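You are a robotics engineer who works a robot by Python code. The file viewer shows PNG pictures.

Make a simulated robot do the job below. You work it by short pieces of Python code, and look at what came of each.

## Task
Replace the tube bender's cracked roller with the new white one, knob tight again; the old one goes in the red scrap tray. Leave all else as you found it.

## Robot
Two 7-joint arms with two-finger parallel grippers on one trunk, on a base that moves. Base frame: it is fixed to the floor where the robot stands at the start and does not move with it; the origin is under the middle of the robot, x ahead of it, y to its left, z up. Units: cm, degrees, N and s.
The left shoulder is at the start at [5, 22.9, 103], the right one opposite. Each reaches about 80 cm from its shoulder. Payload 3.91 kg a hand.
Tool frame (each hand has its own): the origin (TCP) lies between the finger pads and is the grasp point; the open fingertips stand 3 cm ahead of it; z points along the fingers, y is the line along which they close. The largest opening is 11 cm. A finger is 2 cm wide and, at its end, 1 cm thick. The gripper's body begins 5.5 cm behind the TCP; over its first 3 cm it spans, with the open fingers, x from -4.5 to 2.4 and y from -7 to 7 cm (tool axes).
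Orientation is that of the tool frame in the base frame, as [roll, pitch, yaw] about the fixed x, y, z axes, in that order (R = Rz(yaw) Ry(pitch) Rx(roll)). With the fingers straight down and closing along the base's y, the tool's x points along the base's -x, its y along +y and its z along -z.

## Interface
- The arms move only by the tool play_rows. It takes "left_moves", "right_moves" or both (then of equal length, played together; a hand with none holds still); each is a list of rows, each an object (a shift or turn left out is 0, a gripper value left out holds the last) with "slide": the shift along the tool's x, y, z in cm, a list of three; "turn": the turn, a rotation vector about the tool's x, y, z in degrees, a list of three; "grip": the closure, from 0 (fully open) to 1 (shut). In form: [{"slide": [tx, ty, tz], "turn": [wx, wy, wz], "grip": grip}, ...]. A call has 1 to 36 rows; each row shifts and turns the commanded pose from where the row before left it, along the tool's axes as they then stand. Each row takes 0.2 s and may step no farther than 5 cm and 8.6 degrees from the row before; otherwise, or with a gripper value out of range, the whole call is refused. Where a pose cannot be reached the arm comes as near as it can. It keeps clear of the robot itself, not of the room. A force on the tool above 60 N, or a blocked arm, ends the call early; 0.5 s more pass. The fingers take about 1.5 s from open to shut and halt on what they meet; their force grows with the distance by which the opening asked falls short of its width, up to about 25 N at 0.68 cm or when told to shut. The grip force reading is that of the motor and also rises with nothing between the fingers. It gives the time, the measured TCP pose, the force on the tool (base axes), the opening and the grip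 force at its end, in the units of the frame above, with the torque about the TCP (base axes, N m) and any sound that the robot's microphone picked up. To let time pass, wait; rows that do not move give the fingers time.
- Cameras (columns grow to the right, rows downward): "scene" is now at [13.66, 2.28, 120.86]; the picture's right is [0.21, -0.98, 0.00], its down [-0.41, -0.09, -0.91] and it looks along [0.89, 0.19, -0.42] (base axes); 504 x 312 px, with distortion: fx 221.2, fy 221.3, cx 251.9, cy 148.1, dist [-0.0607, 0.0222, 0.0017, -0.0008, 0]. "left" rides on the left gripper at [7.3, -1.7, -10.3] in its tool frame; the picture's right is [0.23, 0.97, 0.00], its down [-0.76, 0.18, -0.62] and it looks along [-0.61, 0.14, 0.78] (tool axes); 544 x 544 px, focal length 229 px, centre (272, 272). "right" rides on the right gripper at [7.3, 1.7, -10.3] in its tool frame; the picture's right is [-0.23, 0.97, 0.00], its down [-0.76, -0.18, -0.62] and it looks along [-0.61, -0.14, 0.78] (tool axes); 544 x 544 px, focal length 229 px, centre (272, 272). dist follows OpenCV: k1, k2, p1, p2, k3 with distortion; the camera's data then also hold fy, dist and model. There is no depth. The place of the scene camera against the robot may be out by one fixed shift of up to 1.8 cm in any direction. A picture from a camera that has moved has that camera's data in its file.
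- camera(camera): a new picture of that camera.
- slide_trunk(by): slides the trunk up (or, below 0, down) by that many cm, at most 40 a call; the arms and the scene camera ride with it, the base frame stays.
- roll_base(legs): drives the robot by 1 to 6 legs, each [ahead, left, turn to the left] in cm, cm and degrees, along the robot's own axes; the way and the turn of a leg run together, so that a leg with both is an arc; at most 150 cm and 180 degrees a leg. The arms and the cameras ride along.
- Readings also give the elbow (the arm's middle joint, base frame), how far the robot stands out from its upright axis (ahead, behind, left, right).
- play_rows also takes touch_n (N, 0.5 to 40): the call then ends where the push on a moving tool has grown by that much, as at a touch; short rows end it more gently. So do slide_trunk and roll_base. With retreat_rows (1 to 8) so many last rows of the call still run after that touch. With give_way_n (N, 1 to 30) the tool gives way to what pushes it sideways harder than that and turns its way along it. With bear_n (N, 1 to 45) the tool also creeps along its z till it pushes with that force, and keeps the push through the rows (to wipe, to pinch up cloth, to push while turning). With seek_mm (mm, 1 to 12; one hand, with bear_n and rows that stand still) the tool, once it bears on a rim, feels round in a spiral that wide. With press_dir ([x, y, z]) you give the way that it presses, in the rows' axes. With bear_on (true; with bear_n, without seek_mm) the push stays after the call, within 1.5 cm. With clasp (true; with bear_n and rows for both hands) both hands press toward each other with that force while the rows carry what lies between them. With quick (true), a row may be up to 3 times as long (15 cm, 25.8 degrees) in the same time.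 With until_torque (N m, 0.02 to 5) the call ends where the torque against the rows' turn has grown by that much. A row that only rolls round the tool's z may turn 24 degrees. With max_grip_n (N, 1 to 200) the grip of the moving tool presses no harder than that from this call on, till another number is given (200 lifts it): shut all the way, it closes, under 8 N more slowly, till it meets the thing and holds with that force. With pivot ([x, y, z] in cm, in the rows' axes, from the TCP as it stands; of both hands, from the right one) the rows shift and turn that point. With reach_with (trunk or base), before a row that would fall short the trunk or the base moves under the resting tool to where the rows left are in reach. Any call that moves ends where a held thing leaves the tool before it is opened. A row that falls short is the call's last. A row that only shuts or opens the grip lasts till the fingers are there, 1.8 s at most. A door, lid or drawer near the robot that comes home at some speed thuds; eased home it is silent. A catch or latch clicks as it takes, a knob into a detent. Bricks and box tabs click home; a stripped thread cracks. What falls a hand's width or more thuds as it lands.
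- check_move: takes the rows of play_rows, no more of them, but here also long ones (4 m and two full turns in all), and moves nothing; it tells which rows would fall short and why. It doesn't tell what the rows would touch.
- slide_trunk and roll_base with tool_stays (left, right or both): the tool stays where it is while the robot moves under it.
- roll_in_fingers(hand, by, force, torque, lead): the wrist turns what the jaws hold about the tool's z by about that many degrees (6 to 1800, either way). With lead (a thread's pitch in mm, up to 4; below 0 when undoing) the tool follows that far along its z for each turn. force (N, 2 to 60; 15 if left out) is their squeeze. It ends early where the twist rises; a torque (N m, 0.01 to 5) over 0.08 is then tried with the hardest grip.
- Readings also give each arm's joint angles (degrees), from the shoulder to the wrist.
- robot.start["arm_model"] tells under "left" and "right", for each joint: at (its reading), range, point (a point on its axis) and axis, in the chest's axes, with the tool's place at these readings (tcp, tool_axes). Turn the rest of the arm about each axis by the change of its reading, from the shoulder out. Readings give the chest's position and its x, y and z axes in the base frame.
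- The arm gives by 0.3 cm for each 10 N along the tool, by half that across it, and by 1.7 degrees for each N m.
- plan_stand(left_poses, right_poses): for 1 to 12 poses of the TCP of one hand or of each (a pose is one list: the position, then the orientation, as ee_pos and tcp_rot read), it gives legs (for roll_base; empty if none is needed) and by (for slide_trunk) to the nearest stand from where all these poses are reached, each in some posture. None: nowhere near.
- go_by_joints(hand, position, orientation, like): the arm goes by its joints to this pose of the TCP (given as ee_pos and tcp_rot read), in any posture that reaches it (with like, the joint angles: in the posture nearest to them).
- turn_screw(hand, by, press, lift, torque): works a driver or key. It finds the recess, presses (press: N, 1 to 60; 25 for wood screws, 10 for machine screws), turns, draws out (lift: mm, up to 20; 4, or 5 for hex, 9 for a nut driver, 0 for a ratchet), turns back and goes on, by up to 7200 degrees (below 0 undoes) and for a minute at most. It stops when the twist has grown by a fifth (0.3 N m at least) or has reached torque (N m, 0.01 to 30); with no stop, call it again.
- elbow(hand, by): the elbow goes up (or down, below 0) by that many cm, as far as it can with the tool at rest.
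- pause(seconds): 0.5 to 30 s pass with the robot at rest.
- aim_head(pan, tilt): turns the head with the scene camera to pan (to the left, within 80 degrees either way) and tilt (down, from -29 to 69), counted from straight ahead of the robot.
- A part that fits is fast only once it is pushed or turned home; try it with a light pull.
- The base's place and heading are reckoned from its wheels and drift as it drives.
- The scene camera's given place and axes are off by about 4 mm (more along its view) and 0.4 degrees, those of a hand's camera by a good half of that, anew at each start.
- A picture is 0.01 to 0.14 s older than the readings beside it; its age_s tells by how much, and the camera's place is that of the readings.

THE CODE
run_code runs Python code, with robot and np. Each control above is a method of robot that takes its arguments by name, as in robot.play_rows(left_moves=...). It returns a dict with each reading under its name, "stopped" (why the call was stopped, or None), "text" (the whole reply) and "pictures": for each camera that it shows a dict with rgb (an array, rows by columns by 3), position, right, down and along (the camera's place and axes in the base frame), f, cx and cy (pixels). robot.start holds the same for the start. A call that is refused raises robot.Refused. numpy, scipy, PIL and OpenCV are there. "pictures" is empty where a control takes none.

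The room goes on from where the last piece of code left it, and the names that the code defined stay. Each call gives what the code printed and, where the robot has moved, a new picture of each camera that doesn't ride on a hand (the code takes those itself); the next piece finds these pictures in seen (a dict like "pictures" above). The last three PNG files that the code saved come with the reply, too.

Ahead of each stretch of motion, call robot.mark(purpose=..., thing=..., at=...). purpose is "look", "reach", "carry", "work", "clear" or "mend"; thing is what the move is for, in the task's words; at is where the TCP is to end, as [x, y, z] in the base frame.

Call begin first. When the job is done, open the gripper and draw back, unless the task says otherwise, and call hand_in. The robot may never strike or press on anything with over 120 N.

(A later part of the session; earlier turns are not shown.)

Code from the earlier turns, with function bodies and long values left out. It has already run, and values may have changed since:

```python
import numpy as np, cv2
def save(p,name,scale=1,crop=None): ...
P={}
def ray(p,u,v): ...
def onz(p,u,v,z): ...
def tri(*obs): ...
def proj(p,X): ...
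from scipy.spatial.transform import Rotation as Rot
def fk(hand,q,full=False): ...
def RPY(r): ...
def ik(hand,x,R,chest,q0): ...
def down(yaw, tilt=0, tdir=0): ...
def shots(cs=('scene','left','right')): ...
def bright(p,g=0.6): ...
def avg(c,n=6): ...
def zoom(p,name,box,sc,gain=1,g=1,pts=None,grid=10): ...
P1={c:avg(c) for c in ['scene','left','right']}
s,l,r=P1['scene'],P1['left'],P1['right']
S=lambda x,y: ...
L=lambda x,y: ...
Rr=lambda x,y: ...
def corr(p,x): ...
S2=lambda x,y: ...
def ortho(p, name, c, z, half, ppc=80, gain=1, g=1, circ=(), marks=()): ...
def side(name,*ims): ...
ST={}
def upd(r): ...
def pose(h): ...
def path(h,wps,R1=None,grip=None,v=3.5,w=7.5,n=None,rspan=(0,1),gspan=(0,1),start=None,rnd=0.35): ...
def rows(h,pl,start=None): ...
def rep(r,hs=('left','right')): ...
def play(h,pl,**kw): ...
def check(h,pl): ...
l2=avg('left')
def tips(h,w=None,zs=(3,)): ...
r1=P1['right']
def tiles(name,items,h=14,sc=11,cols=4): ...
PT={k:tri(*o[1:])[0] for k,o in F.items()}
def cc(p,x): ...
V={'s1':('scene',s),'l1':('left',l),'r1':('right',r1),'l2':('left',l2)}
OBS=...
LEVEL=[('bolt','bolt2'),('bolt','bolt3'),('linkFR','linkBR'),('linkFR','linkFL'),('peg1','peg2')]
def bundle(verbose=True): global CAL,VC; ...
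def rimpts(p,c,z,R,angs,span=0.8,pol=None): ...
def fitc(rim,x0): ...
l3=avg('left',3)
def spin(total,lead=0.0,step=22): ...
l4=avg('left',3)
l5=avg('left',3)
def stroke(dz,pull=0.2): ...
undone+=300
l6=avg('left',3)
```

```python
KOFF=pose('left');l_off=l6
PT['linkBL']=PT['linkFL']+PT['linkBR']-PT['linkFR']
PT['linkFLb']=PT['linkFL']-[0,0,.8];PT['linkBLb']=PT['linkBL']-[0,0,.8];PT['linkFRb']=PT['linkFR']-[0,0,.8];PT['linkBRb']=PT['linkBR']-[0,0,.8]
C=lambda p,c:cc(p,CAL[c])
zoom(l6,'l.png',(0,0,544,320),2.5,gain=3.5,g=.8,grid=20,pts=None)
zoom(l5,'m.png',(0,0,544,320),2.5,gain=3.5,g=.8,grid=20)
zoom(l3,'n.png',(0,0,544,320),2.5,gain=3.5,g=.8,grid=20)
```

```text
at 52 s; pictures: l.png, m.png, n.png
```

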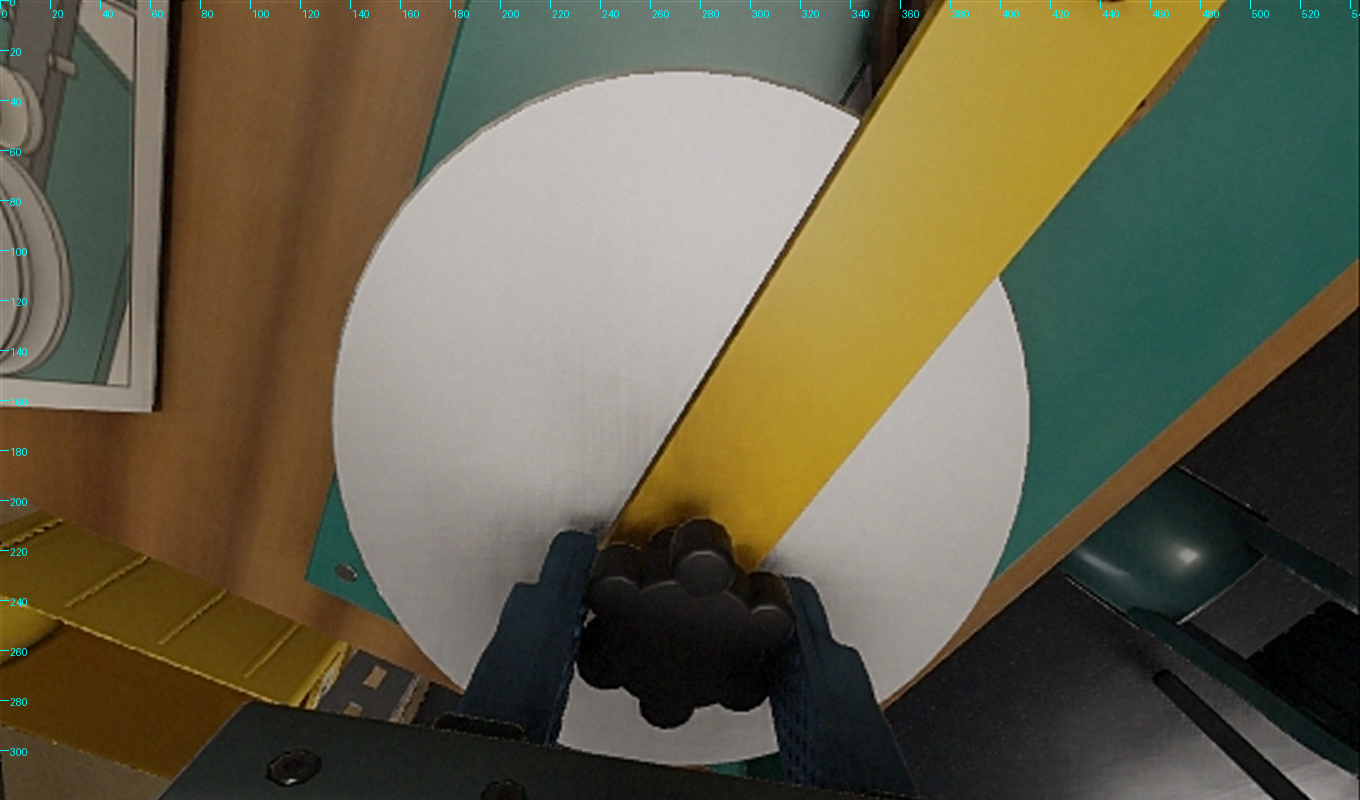

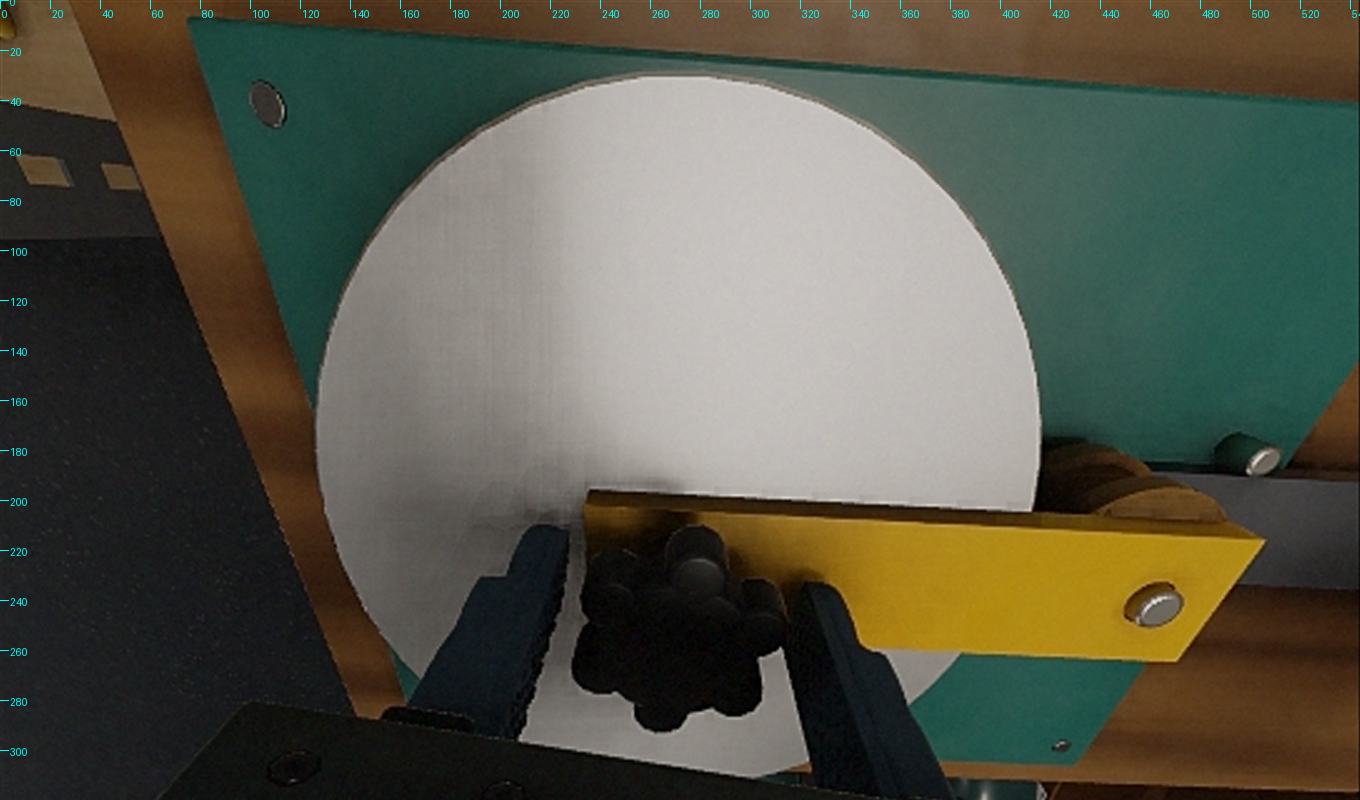

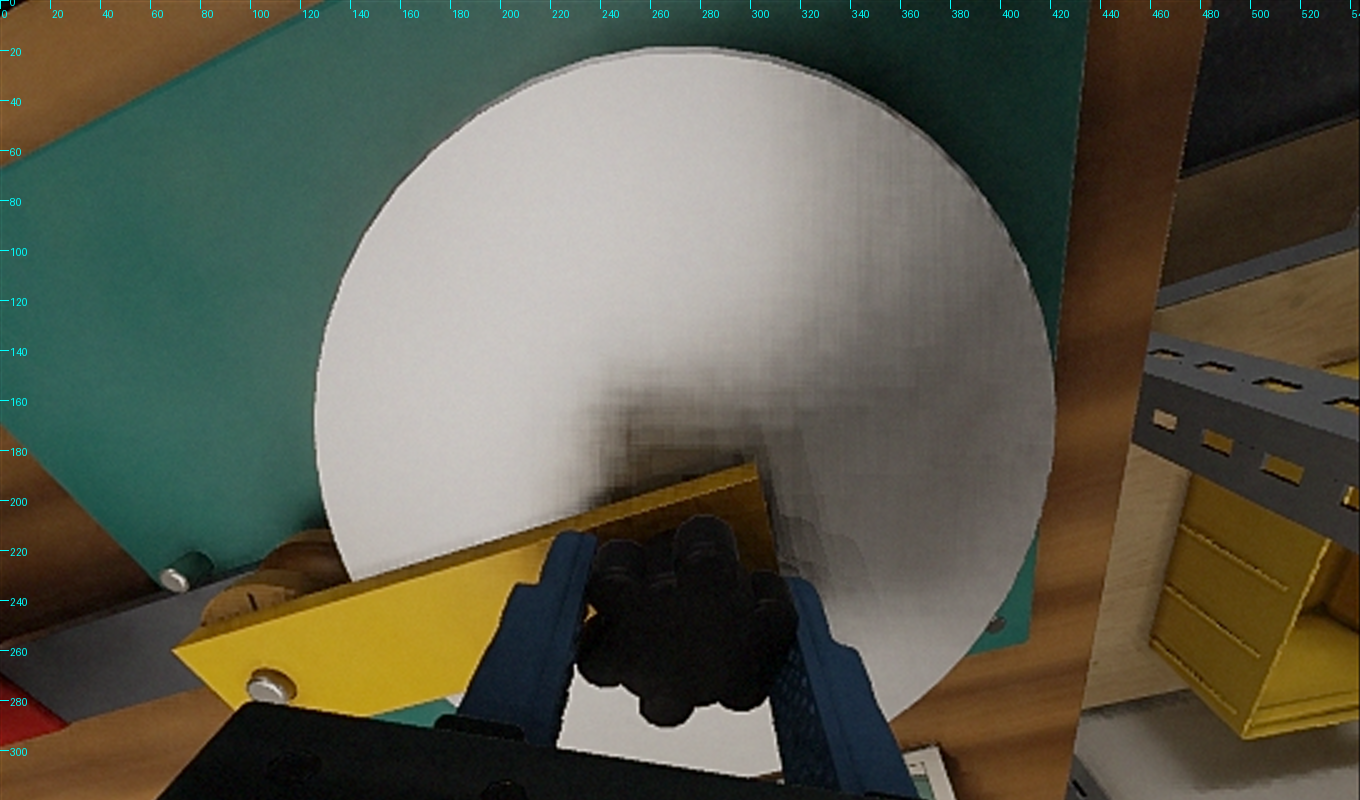

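```python
V.update({'l3':('left',l3),'l5':('left',l5),'l6':('left',l6)})
h=2.5
OBS+=[('l3','pin',266/h,688/h),('l3','peg1',174/h,580/h),('l3','linkFR',172/h,650/h),('l3','linkFL',303,191.2),('l3','bolt3',994/h,624/h),
('l5','pin',1160/h,605/h),('l5','peg2',1263/h,460/h),('l5','bolt3',267/h,104/h),('l5','bolt',1061/h,746/h),('l5','linkBR',1266/h,540/h),('l5','linkFR',1176/h,661.5/h),('l6','bolt3',345/h,573/h)]
LEVEL=LEVEL
bundle()
# link thickness
for vn,top,bot in [('l5',(233.5,201.3),(235.5,195.6)),('l3',(303,191.2),(302,184.8))]:
    T=onz(VC[vn],*top,PT['linkFR'][2]);o,d=ray(VC[vn],*bot);t=((T-o)[:2]@d[:2])/(d[:2]@d[:2]);print(vn,T,o+t*d)
K=np.array([79.17,34.38])
rim={'l2':rimpts(VC['l2'],K,86.2,9.9,np.r_[np.arange(-30,20,5),np.arange(70,250,5)],pol=-1),'l1':rimpts(VC['l1'],K,86.2,9.9,np.arange(-40,130,5),pol=-1),
 'l5':rimpts(VC['l5'],K,86.2,9.9,np.r_[np.arange(-70,-30,5),np.arange(30,110,5)],pol=-1),'l3':rimpts(VC['l3'],K,86.2,9.9,np.r_[np.arange(60,120,5),np.arange(200,250,5)],pol=-1),
 'l6':rimpts(VC['l6'],K,86.2,9.9,np.r_[np.arange(-40,50,5),np.arange(160,220,5)],pol=-1)}
print(fitc(rim,[K[0],K[1],86.2,9.9]))
```

```text
scene [ 0.12  0.86  0.57  0.15 -0.22  0.03]
left [-0.01 -0.01  0.02  0.   -0.02  0.22]
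right [-0.31 -0.22 -0.11  0.08  0.27  0.06]
bolt [66.17 15.08 81.11]
bolt2 [87.46 13.96 81.11]
bolt3 [89.06 44.85 81.13]
knob [79.11 34.37 90.98]
linkBR [80.31 19.05 87.67]
linkFL [77.29 36.95 87.65]
linkFR [76.38 19.24 87.66]
peg1 [75.59 15.59 82.56]
peg2 [80.72 15.32 82.56]
pin [78.45 21.09 88.  ]
white [ 73.35 -21.82  84.11]
rms 0.2752915484264411 [(('l3', 'pin'), array([0.4, 1. ]))]
fix [ 1.91  1.34  0.69  0.78 -0.76  0.54 -0.8   1.56 -0.26 -0.92  0.59  0.72
 -2.06  0.09 -1.43 -0.09]
l5 [81.19 36.73 87.66] [81.19 36.73 86.67]
l3 [77.31 36.97 87.66] [77.31 37.02 86.54]
(array([79.06, 34.42, 86.54,  9.75]), np.float64(0.027990280282108593))
at 52 s; pictures: none, as the robot has not moved
```

```python
def both(pl,pr,**kw):
    n=max(len(pl),len(pr));a=rows('left',pl);b=rows('right',pr)
    a+=[{}]*(n-len(a));b+=[{}]*(n-len(b))
    if kw.pop('chk',False): return print(robot.check_move(left_moves=a,right_moves=b)['text'])
    return rep(robot.play_rows(left_moves=a,right_moves=b,**kw))
p,R=pose('left')
pl=path('left',[p+[0,0,6],[68,50,99]],n=12)
pr=path('right',[[78.8,28,100],[78.8,28,95]],down(-93),grip=0.38,n=19,rspan=(0,.95))
both(pl,pr,chk=True)
```

```text
every row is in reach
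at 52 s; pictures: scene
```

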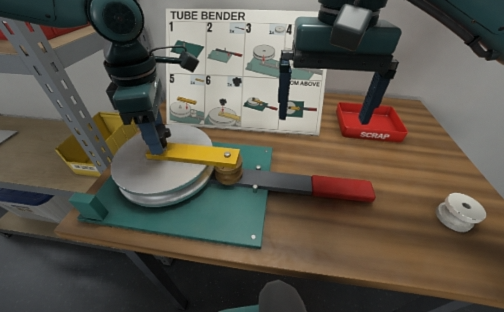

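```python
robot.mark(purpose='carry',thing='knob',at=[68,50,99])
play('left',pl)
sc=avg('scene',4)
zoom(sc,'s.png',(130,115,270,200),8,g=.8)
robot.mark(purpose='reach',thing='yellow link',at=[78.8,28,89.8])
pr=path('right',[[78.8,28,100],[78.8,28,95]],down(-93),grip=0.38,n=18,rspan=(0,.95))
play('right',pr)
r2=avg('right',4);tips_r2=tips('right')
zoom(r2,'r.png',(0,0,544,320),2.5,grid=20)
```

```text
t 55.2 stopped None
left [68.17, 50.15, 99.11] [-179.8, 0.2, -72.4] F [-0.4, 0.4, -1.3] M [-0.01, -0.01, -0.01] w 4.59 25.2 q [-5.9, 103.2, 29.4, 119.6, 113.2, -103.0, 143.5] el [43.44, 65.41, 110.73]
["left joints allow a turn about the tool's z of: [310.0, -50.0]"]
t 59.6 stopped None
right [78.81, 28.05, 94.8] [179.9, 0.1, 87.0] F [-0.2, 0.0, -0.4] M [-0.01, 0.0, 0.03] w 6.77 0.1 q [108.5, -14.3, -92.9, 60.9, -70.9, 92.2, -11.6] el [69.35, -0.17, 112.22]
["right joints allow a turn about the tool's z of: [190.0, -160.0]"]
at 60 s; pictures: scene, s.png, r.png
```

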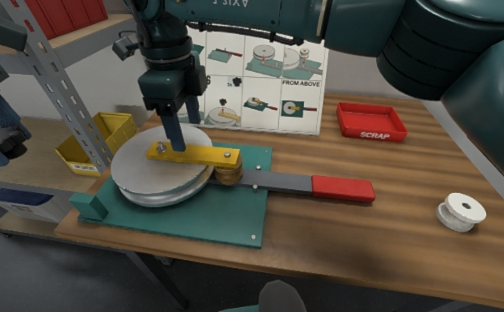

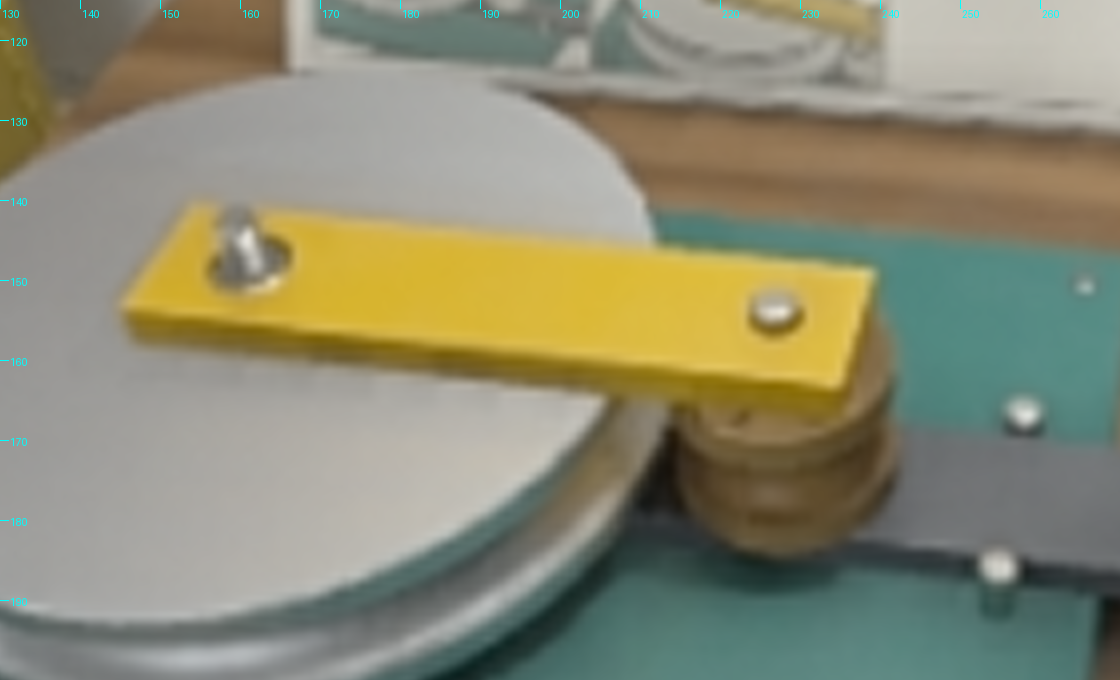

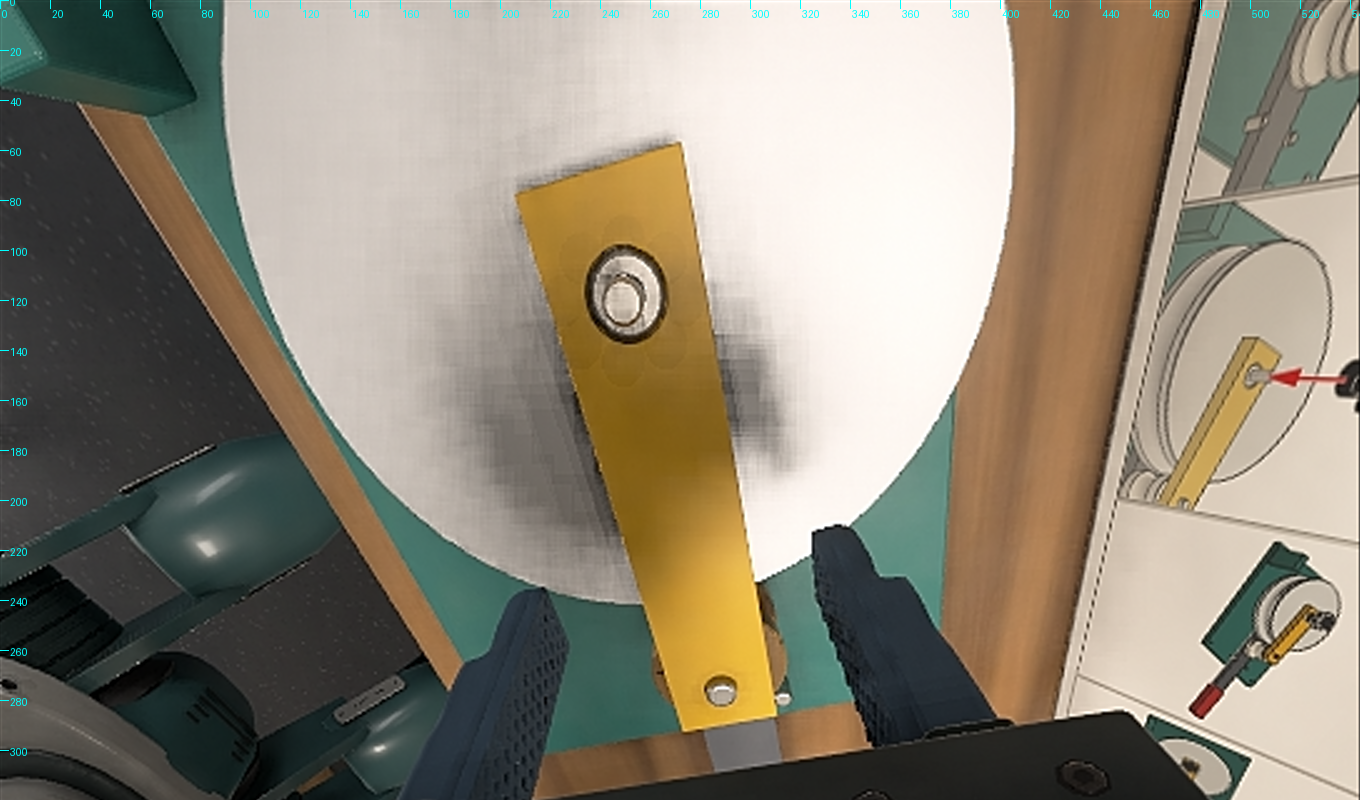

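```python
PT['post']=np.array([79.12,34.4,88.7])
cr=C(r2,'right')
tiles('t.png',[(k,cr,PT[k],1) for k in ['pin','linkFR','linkBR','linkFL','linkBL','post']]+[('tip',cr,X,2) for X in tips_r2]+[('post',C(sc,'scene'),PT['post'],1),('pin',C(sc,'scene'),PT['pin'],1)])
```

```text
at 60 s; pictures: t.png, t.png
```

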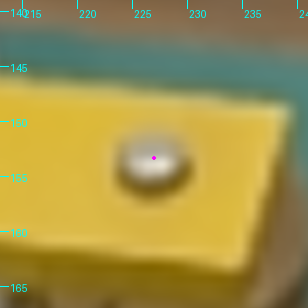

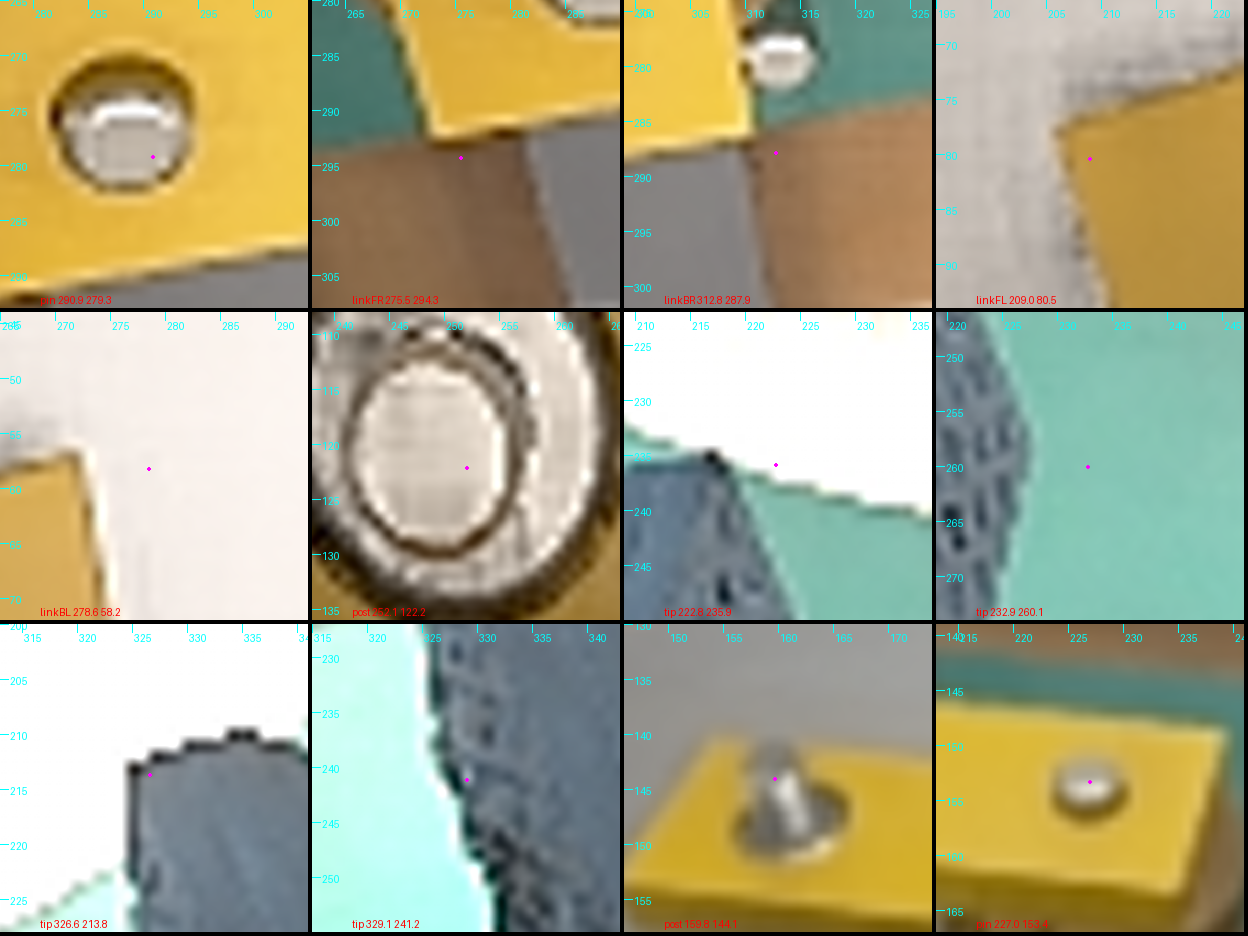

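```python
def camax(p):
    Cm=np.array([p['right'],p['down'],p['along']],float).T;U,_,Vt=np.linalg.svd(Cm);return U@Vt
rec=[('left',P['left'],[34.62,23.13,106.37],[179.9,0,-180]),('left',l,[70.72,36.16,106.33],[179.9,0,-179.6]),('left',l2,[79.15,34.28,96.02],[180,.2,148]),('left',l3,[79.29,34.28,91.15],[-179.9,.2,147.4]),
('left',l4,[79.12,34.47,91.29],[179.9,.2,-72.5]),('left',l5,[79.27,34.28,91.49],[-179.7,.1,-12.9]),('left',l6,[79.06,34.39,92.26],[-179.8,.1,-72.3]),
('right',P['right'],[40.96,-7.23,101.04],[-180,0,180]),('right',r1,[77.29,5.54,100.83],[179.9,-.1,-179.7]),('right',r2,[78.81,28.05,94.8],[179.9,.1,87])]
np.set_printoptions(precision=3)
for h,p,x,e in rec:
    R=RPY(e);print(h,R.T@(p['position']-np.array(x)),Rot.from_matrix(R.T@camax(p)).as_euler('xyz',degrees=True))
np.set_printoptions(precision=2)
```

```text
left [  7.36   -1.612 -10.333] [-38.552  -0.146  76.709]
left [  7.303  -1.781 -10.333] [-38.541  -0.124  76.829]
left [  7.356  -1.777 -10.196] [-38.564   0.018  76.894]
left [  7.396  -1.685 -10.413] [-38.571  -0.017  76.916]
left [  7.207  -1.704 -10.388] [-38.548  -0.113  76.871]
left [  7.154  -1.707 -10.244] [-38.472   0.053  76.773]
left [  7.28   -1.622 -10.247] [-38.645  -0.015  77.021]
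right [  7.12   1.71 -10.04] [-38.534   0.091 103.233]
right [  7.128   1.905 -10.284] [-38.69    0.042 103.057]
right [  7.268   1.659 -10.3  ] [-38.54   -0.03  103.214]
at 60 s; pictures: none, as the robot has not moved
```

```python
MT={'left':(np.array([7.3,-1.7,-10.3]),Rot.from_euler('xyz',[-38.56,-0.04,76.86],degrees=True).as_matrix()),
    'right':(np.array([7.3,1.7,-10.3]),Rot.from_euler('xyz',[-38.56,0.04,103.14],degrees=True).as_matrix())}
def tcp_of(h,p):
    R=camax(p)@MT[h][1].T;return np.array(p['position'])-R@MT[h][0],R
def pose(h):
    return tcp_of(h,robot.camera(camera=h)['pictures'][h])
def tipsp(h,p,w):
    x,R=tcp_of(h,p);return np.array([x+R@np.array([sx,sy*w/2,3]) for sy in(-1,1) for sx in(1,-1)])
for h,p,x,e in rec: print(h,tcp_of(h,p)[0],x)
V['r2']=('right',r2);V['s2']=('scene',sc)
FIX=[]
for X,uv,wt in zip(tipsp('left',l2,7.1),[(218.6,210.3),(216.5,238),(329.8,233.8),(319.6,256.5)],[1,2,1,1.5]): FIX.append(('l2',X,uv,wt))
for X,uv,wt in zip(tipsp('right',r1,11.0),[(188.2,241.5),(199.5,263),(359.3,204.5),(359.3,233.5)],[1,2,1,1.5]): FIX.append(('r1',X,uv,wt))
for X,uv,wt in zip(tipsp('right',r2,6.9),[(217.3,235.2),(227.5,257.5),(324.8,212.8),(326,239)],[1,1.5,1,2]): FIX.append(('r2',X,uv,wt))
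OBS+=[('r2','pin',288.3,278.2),('r2','linkFR',272.8,292.8),('r2','linkBR',310.8,286.4),('r2','linkFL',205.8,77.8),('r2','peg2',313,279.5),('r2','post',248.9,120.8),('r2','linkBL',272.4,56.6),('l5','linkBL',233.5,201.3),('s2','post',159.5,142.2),('s2','pin',226.8,153.3),
('s2','peg1',130+997/8,115+566/8),('s2','peg2',130+1024/8,115+412/8),('s2','linkFL',130+122/8,115+309/8)]
LEVEL.append(('linkFL','linkBL'))
bundle()
```

```text
left [ 34.56  23.22 106.4 ] [34.62, 23.13, 106.37]
left [ 70.72  36.07 106.36] [70.72, 36.16, 106.33]
left [79.06 34.25 95.92] [79.15, 34.28, 96.02]
left [79.22 34.34 91.26] [79.29, 34.28, 91.15]
left [79.11 34.57 91.38] [79.12, 34.47, 91.29]
left [79.15 34.29 91.42] [79.27, 34.28, 91.49]
left [78.99 34.41 92.22] [79.06, 34.39, 92.26]
right [ 41.13  -7.22 100.78] [40.96, -7.23, 101.04]
right [ 77.49   5.75 100.83] [77.29, 5.54, 100.83]
right [78.75 28.03 94.8 ] [78.81, 28.05, 94.8]
scene [ 0.06  0.81  0.67  0.09 -0.23 -0.07]
left [-0.07 -0.08  0.1  -0.02  0.09  0.16]
right [-0.13 -0.13 -0.01  0.09  0.37 -0.27]
bolt [66.24 15.11 81.08]
bolt2 [87.48 14.07 81.08]
bolt3 [89.01 44.85 81.09]
knob [79.07 34.38 90.99]
linkBL [81.21 36.74 87.64]
linkBR [80.33 19.13 87.64]
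linkFL [77.26 36.93 87.63]
linkFR [76.4  19.3  87.63]
peg1 [75.63 15.66 82.54]
peg2 [80.75 15.41 82.54]
pin [78.46 21.16 87.98]
post [79.13 34.37 89.12]
white [ 73.65 -22.    83.89]
rms 0.24995294414867383 [(('l3', 'pin'), array([0.4, 1.1])), (('l5', 'pin'), array([-0.5,  1. ]))]
fix [ 0.68 -0.14  0.08  0.14 -0.46 -0.25 -0.68  1.09  0.33 -0.79  0.66  0.64
 -1.03  1.   -0.87  0.51  0.31 -0.53  0.28  1.07 -0.88 -0.18  0.19  0.65]
at 60 s; pictures: none, as the robot has not moved
```

```python
pl=path('right',[[78.80,28.03,89.83]],down(-92.85),grip=0.5,n=4)
r=rep(robot.play_rows(right_moves=rows('right',pl)+[{'grip':1.0},{},{}]),('right',))
r3=avg('right',4);LG=tcp_of('right',r3);print(LG[0],Rot.from_matrix(LG[1]).as_euler('xyz',degrees=True))
zoom(r3,'r.png',(130,0,420,320),3.5,grid=20)
s3=avg('scene',4);zoom(s3,'s.png',(130,115,270,200),8,g=.8)
```

```text
t 62.1 stopped None
right [78.76, 28.05, 90.01] [179.8, 0.1, 87.3] F [0.2, 0.4, 0.7] M [0.06, -0.06, -0.02] w 4.01 25.5 q [104.4, -13.9, -97.4, 64.1, -72.8, 86.6, -10.4] el [70.2, -0.44, 110.16]
["right joints allow a turn about the tool's z of: [190.0, -160.0]"]
[78.78 28.13 89.92] [179.9    0.08  87.22]
at 62 s; pictures: scene, r.png, s.png
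```

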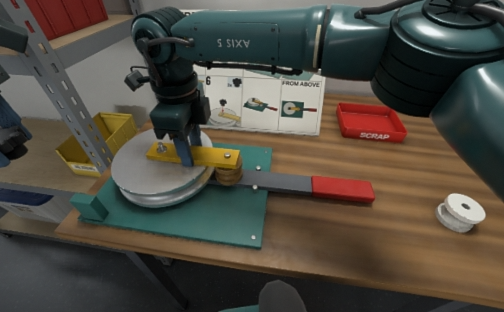

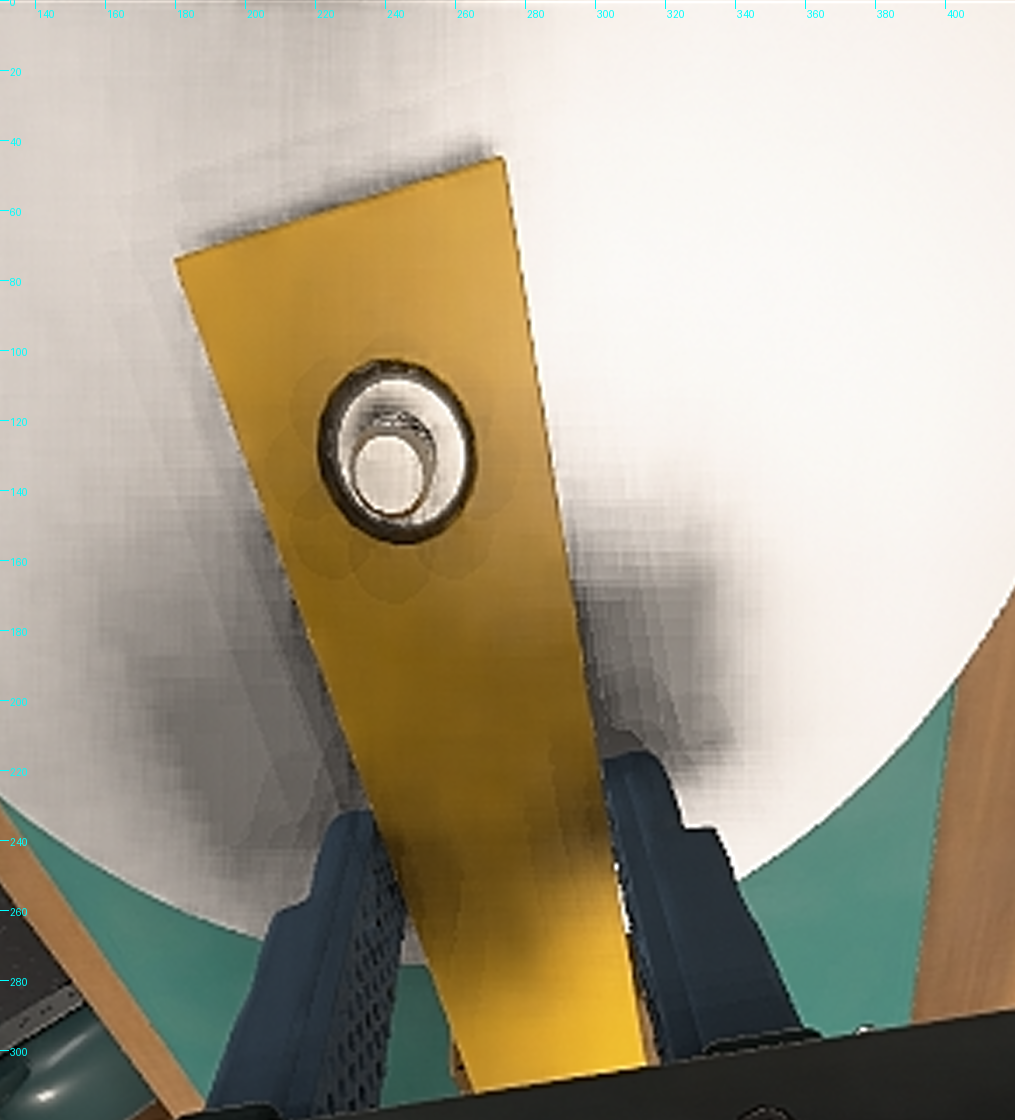

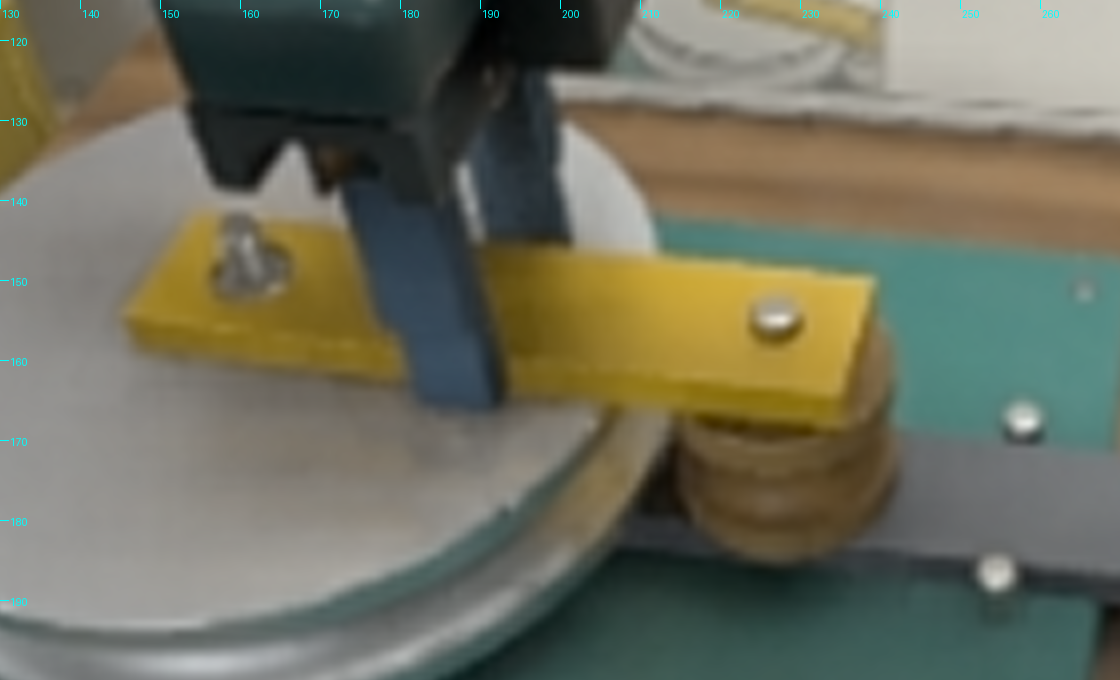

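```python
robot.mark(purpose='carry',thing='yellow link',at=[70,1,83.5])
r=rep(robot.play_rows(right_moves=[{'slide':[0,0,-d]} for d in (.3,.6,.9,1.1,1.1,.6)]),('right',))
r4=avg('right',4);print(tcp_of('right',r4)[0])
zoom(r4,'r.png',(130,0,420,320),3.5,grid=20)
s4=avg('scene',4);zoom(s4,'s.png',(130,105,270,200),8,g=.8)
cs=C(sc,'scene')
zoom(sc,'t.png',(320,90,420,150),10)
ch=np.array(ST['chest position'])
for x,R in [([70,1,83.5],down(-93)),([88,2,83.5],down(-93)),([73.6,-22,84],down(-93)),([73.6,-22,84],down(-60)),([78.5,21.2,86],down(-93)),([103,-14,87],down(-93,25,0)),([103,-14,87],down(-93,15,0))]:
    q,e,ea,el=ik('right',np.array(x),R,ch,np.array(ST['right_joint angles']));print(x,q.round(0),round(e,1),round(ea,1),el.round(0))
```

```text
t 63.6 stopped None
right [78.95, 28.02, 94.56] [179.8, 0.0, 87.3] F [0.4, -0.4, -5.7] M [0.01, -0.01, -0.01] w 4.01 25.1 q [108.5, -14.4, -94.0, 60.9, -70.4, 91.3, -12.1] el [69.49, -0.23, 112.05]
["right joints allow a turn about the tool's z of: [190.0, -160.0]"]
[78.91 28.17 94.64]
[70, 1, 83.5] [ 101.   40. -103.  127.  -87.   81.   -1.] 0.0 0.0 [ 66. -28. 107.]
[88, 2, 83.5] [  98.   25. -102.   83.  -82.   82.  -30.] 0.0 0.0 [ 70. -22. 106.]
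[73.6, -22, 84] [ 90.  78. -89. 119. -90.  90. -46.] 0.0 0.0 [ 50. -40. 103.]
[73.6, -22, 84] [ 90.  78. -89. 119. -90.  90. -79.] 0.0 0.0 [ 50. -40. 103.]
[78.5, 21.2, 86] [ 102.   -1. -100.   82.  -77.   82.   -6.] 0.0 0.0 [ 72.  -8. 109.]
[103, -14, 87] [  93.   36.  -92.   64. -100.   68.  -56.] 0.0 0.0 [ 68. -27. 104.]
[103, -14, 87] [ 94.  28. -94.  50. -91.  77. -65.] 0.0 0.0 [ 69. -23. 105.]
at 64 s; pictures: scene, r.png, s.png, t.png
```

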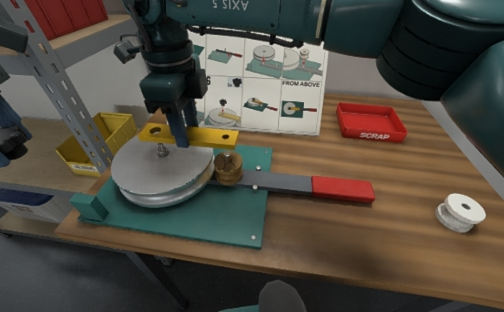

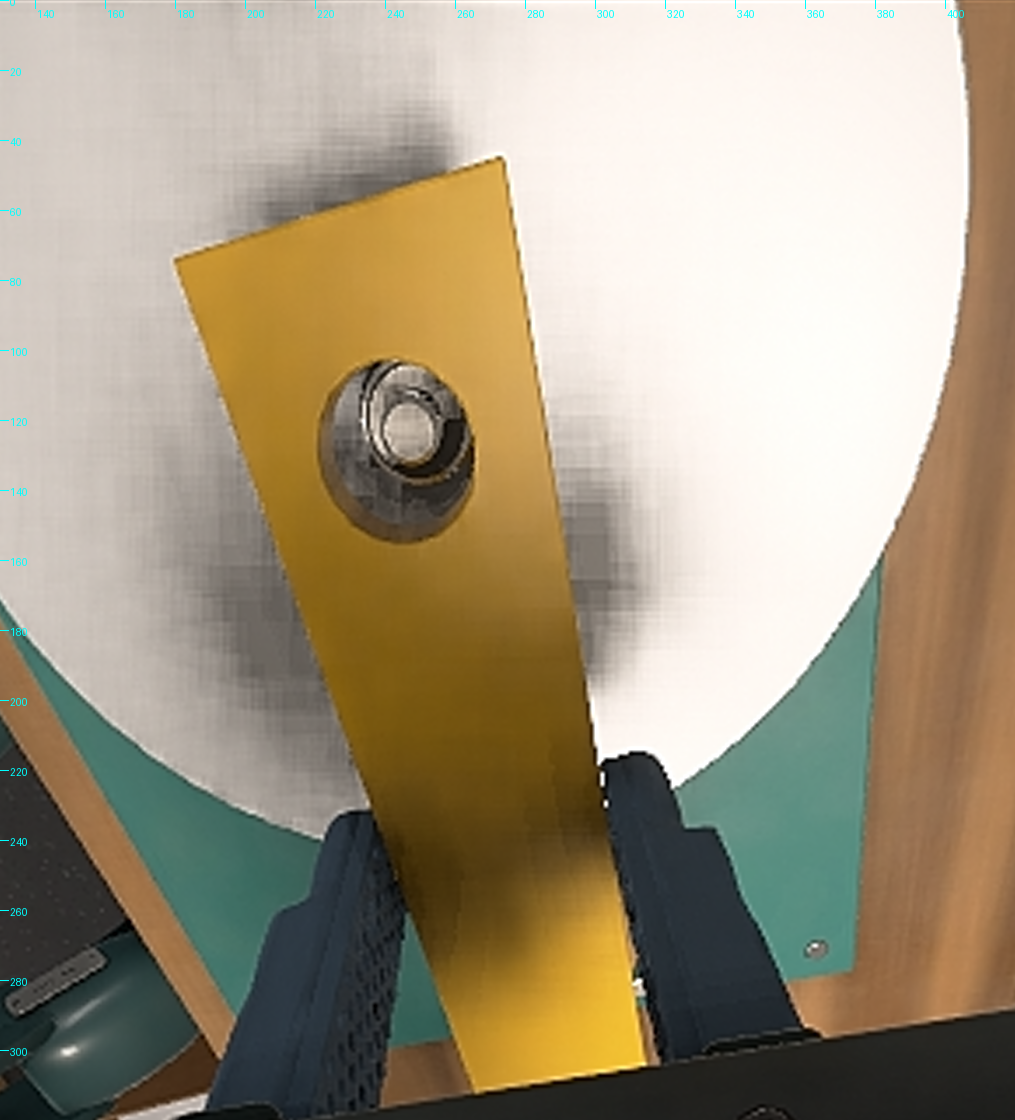

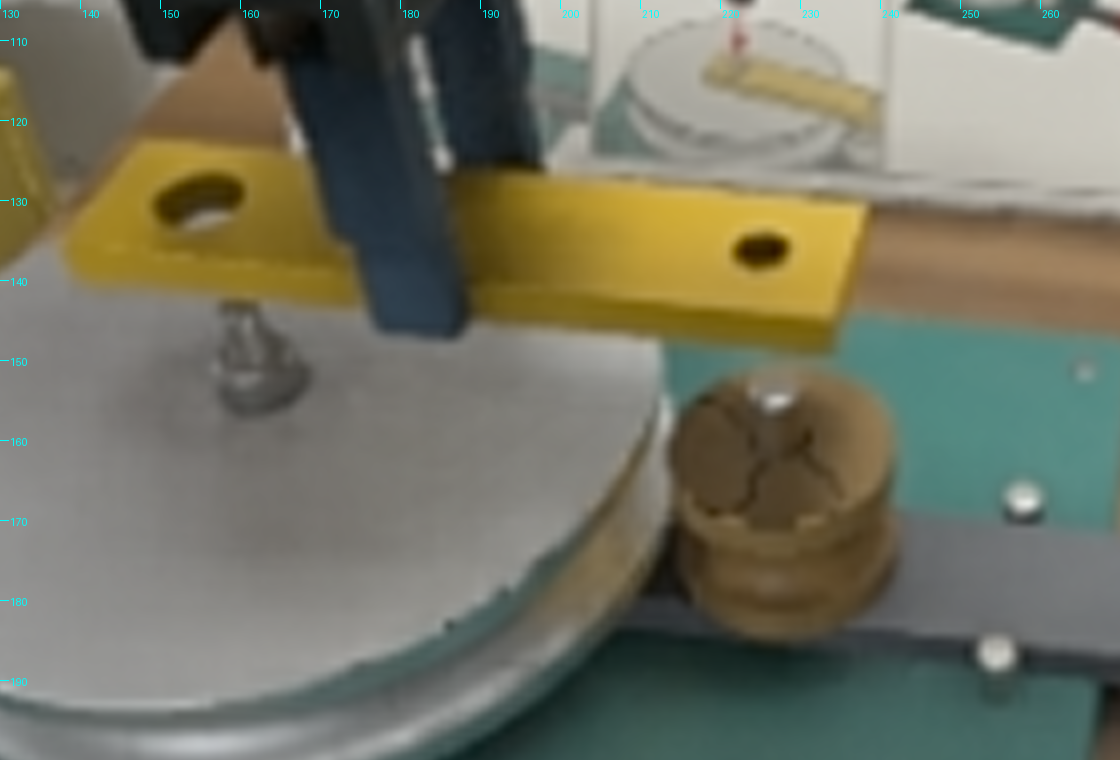

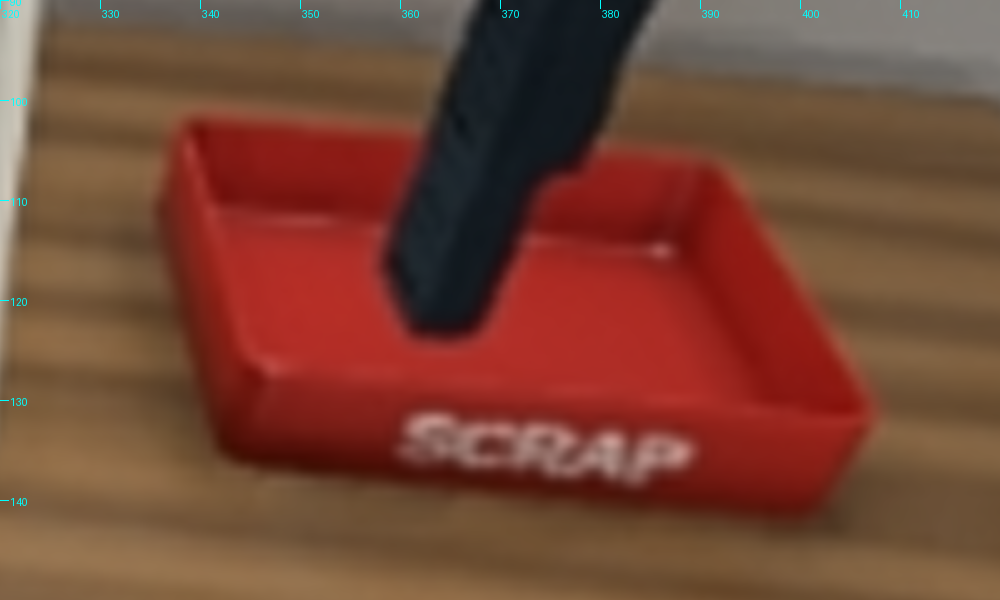

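```python
cs=C(sc,'scene')
print('table edge',onz(cs,780/3,808/3,80.1),onz(cs,1300/3,893/3,80.1),'handle',onz(cs,937/3,590/3,81),onz(cs,1120/3,608/3,81))
print('tray',[onz(cs,u,v,z) for u,v,z in[(342.5,135.5,80.1),(401.5,141.5,80.1),(345.5,126.5,83.3),(407.5,131.5,83.3),(338,102,83.3),(391.5,106,83.3)]])
pl=path('right',[[69.3,4,94.6],[68.6,1,89],[68.6,1,84.4]],down(-92.85),rnd=.5)
check('right',pl)
play('right',pl)
r=rep(robot.play_rows(right_moves=[{'slide':[0,0,.25]}]*7,touch_n=4),('right',))
r5=avg('right',4);print(tcp_of('right',r5)[0])
zoom(r5,'r.png',(130,0,420,320),3.5,grid=20)
```

```text
table edge [61.46 13.57 80.1 ] [ 59.72 -11.49  80.1 ] handle [75.23  4.42 81.  ] [74.83 -7.15 81.  ]
tray [array([96.37, -5.92, 80.1 ]), array([ 95.41, -21.07,  80.1 ]), array([96.01, -5.76, 83.3 ]), array([ 95.54, -21.23,  83.3 ]), array([108.33,  -6.27,  83.3 ]), array([107.86, -21.81,  83.3 ])]
every row is in reach
t 66.8 stopped None
right [68.42, 1.0, 84.31] [179.8, 0.0, 87.3] F [-1.1, -0.2, -6.1] M [-0.01, 0.03, 0.01] w 4.01 24.9 q [103.9, 40.4, -102.8, 130.4, -84.5, 80.5, 1.3] el [65.73, -28.79, 108.08]
["right joints allow a turn about the tool's z of: [170.0, -170.0]"]
t 68.5 stopped stopped in row 6 (right hand): the force on the tool changed by as much as was asked; the commanded pose now lies on the row's line, as far along as the tool got
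right [68.53, 0.93, 83.27] [179.9, 0.1, 87.3] F [-0.3, 0.0, -5.4] M [0.06, -0.02, 0.03] w 4.01 25.0 q [102.5, 40.3, -103.7, 130.2, -86.3, 79.8, 1.5] el [65.89, -28.35, 107.31]
["right joints allow a turn about the tool's z of: [170.0, -170.0]", "stopped in row 6 (right hand): the force on the tool changed by as much as was asked; the commanded pose now lies on the row's line, as far along as the tool got"]
[68.59  0.96 83.27]
at 68 s; pictures: scene, r.png
```

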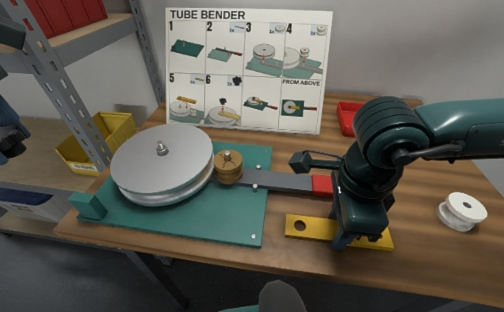

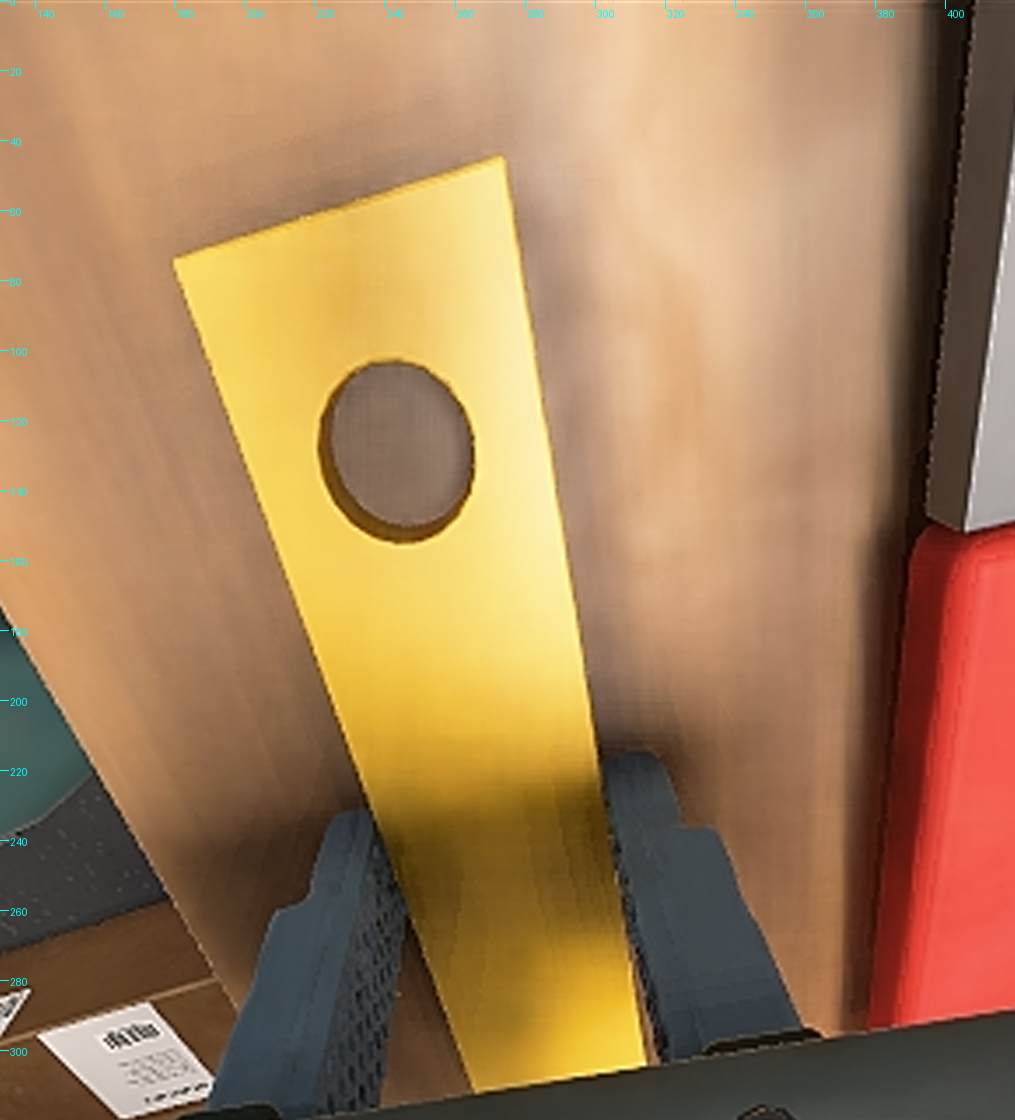

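```python
LB=tcp_of('right',r5)
W=PT['white'];s5=avg('scene',4)
side('k.png',ortho(VC['r1'],None,W,84.0,5,ppc=60,circ=[(W[0],W[1],3),(W[0],W[1],.65)]),ortho(C(s5,'scene'),None,W,84.0,5,ppc=60,circ=[(W[0],W[1],3),(W[0],W[1],.65)]))
Q=PT['pin']
side('m.png',ortho(VC['r1'],None,Q,86.3,5,ppc=45,circ=[(Q[0],Q[1],3)]),ortho(C(s5,'scene'),None,Q,86.3,5,ppc=45,circ=[(Q[0],Q[1],3),(Q[0],Q[1],.65)]),ortho(VC['l5'],None,Q,86.3,5,ppc=45,gain=4,g=.7,circ=[(Q[0],Q[1],3)]))
zoom(P1['right'],'r.png',(0,150,100,230),10)
```

```text
at 68 s; pictures: k.png, m.png, r.png
```

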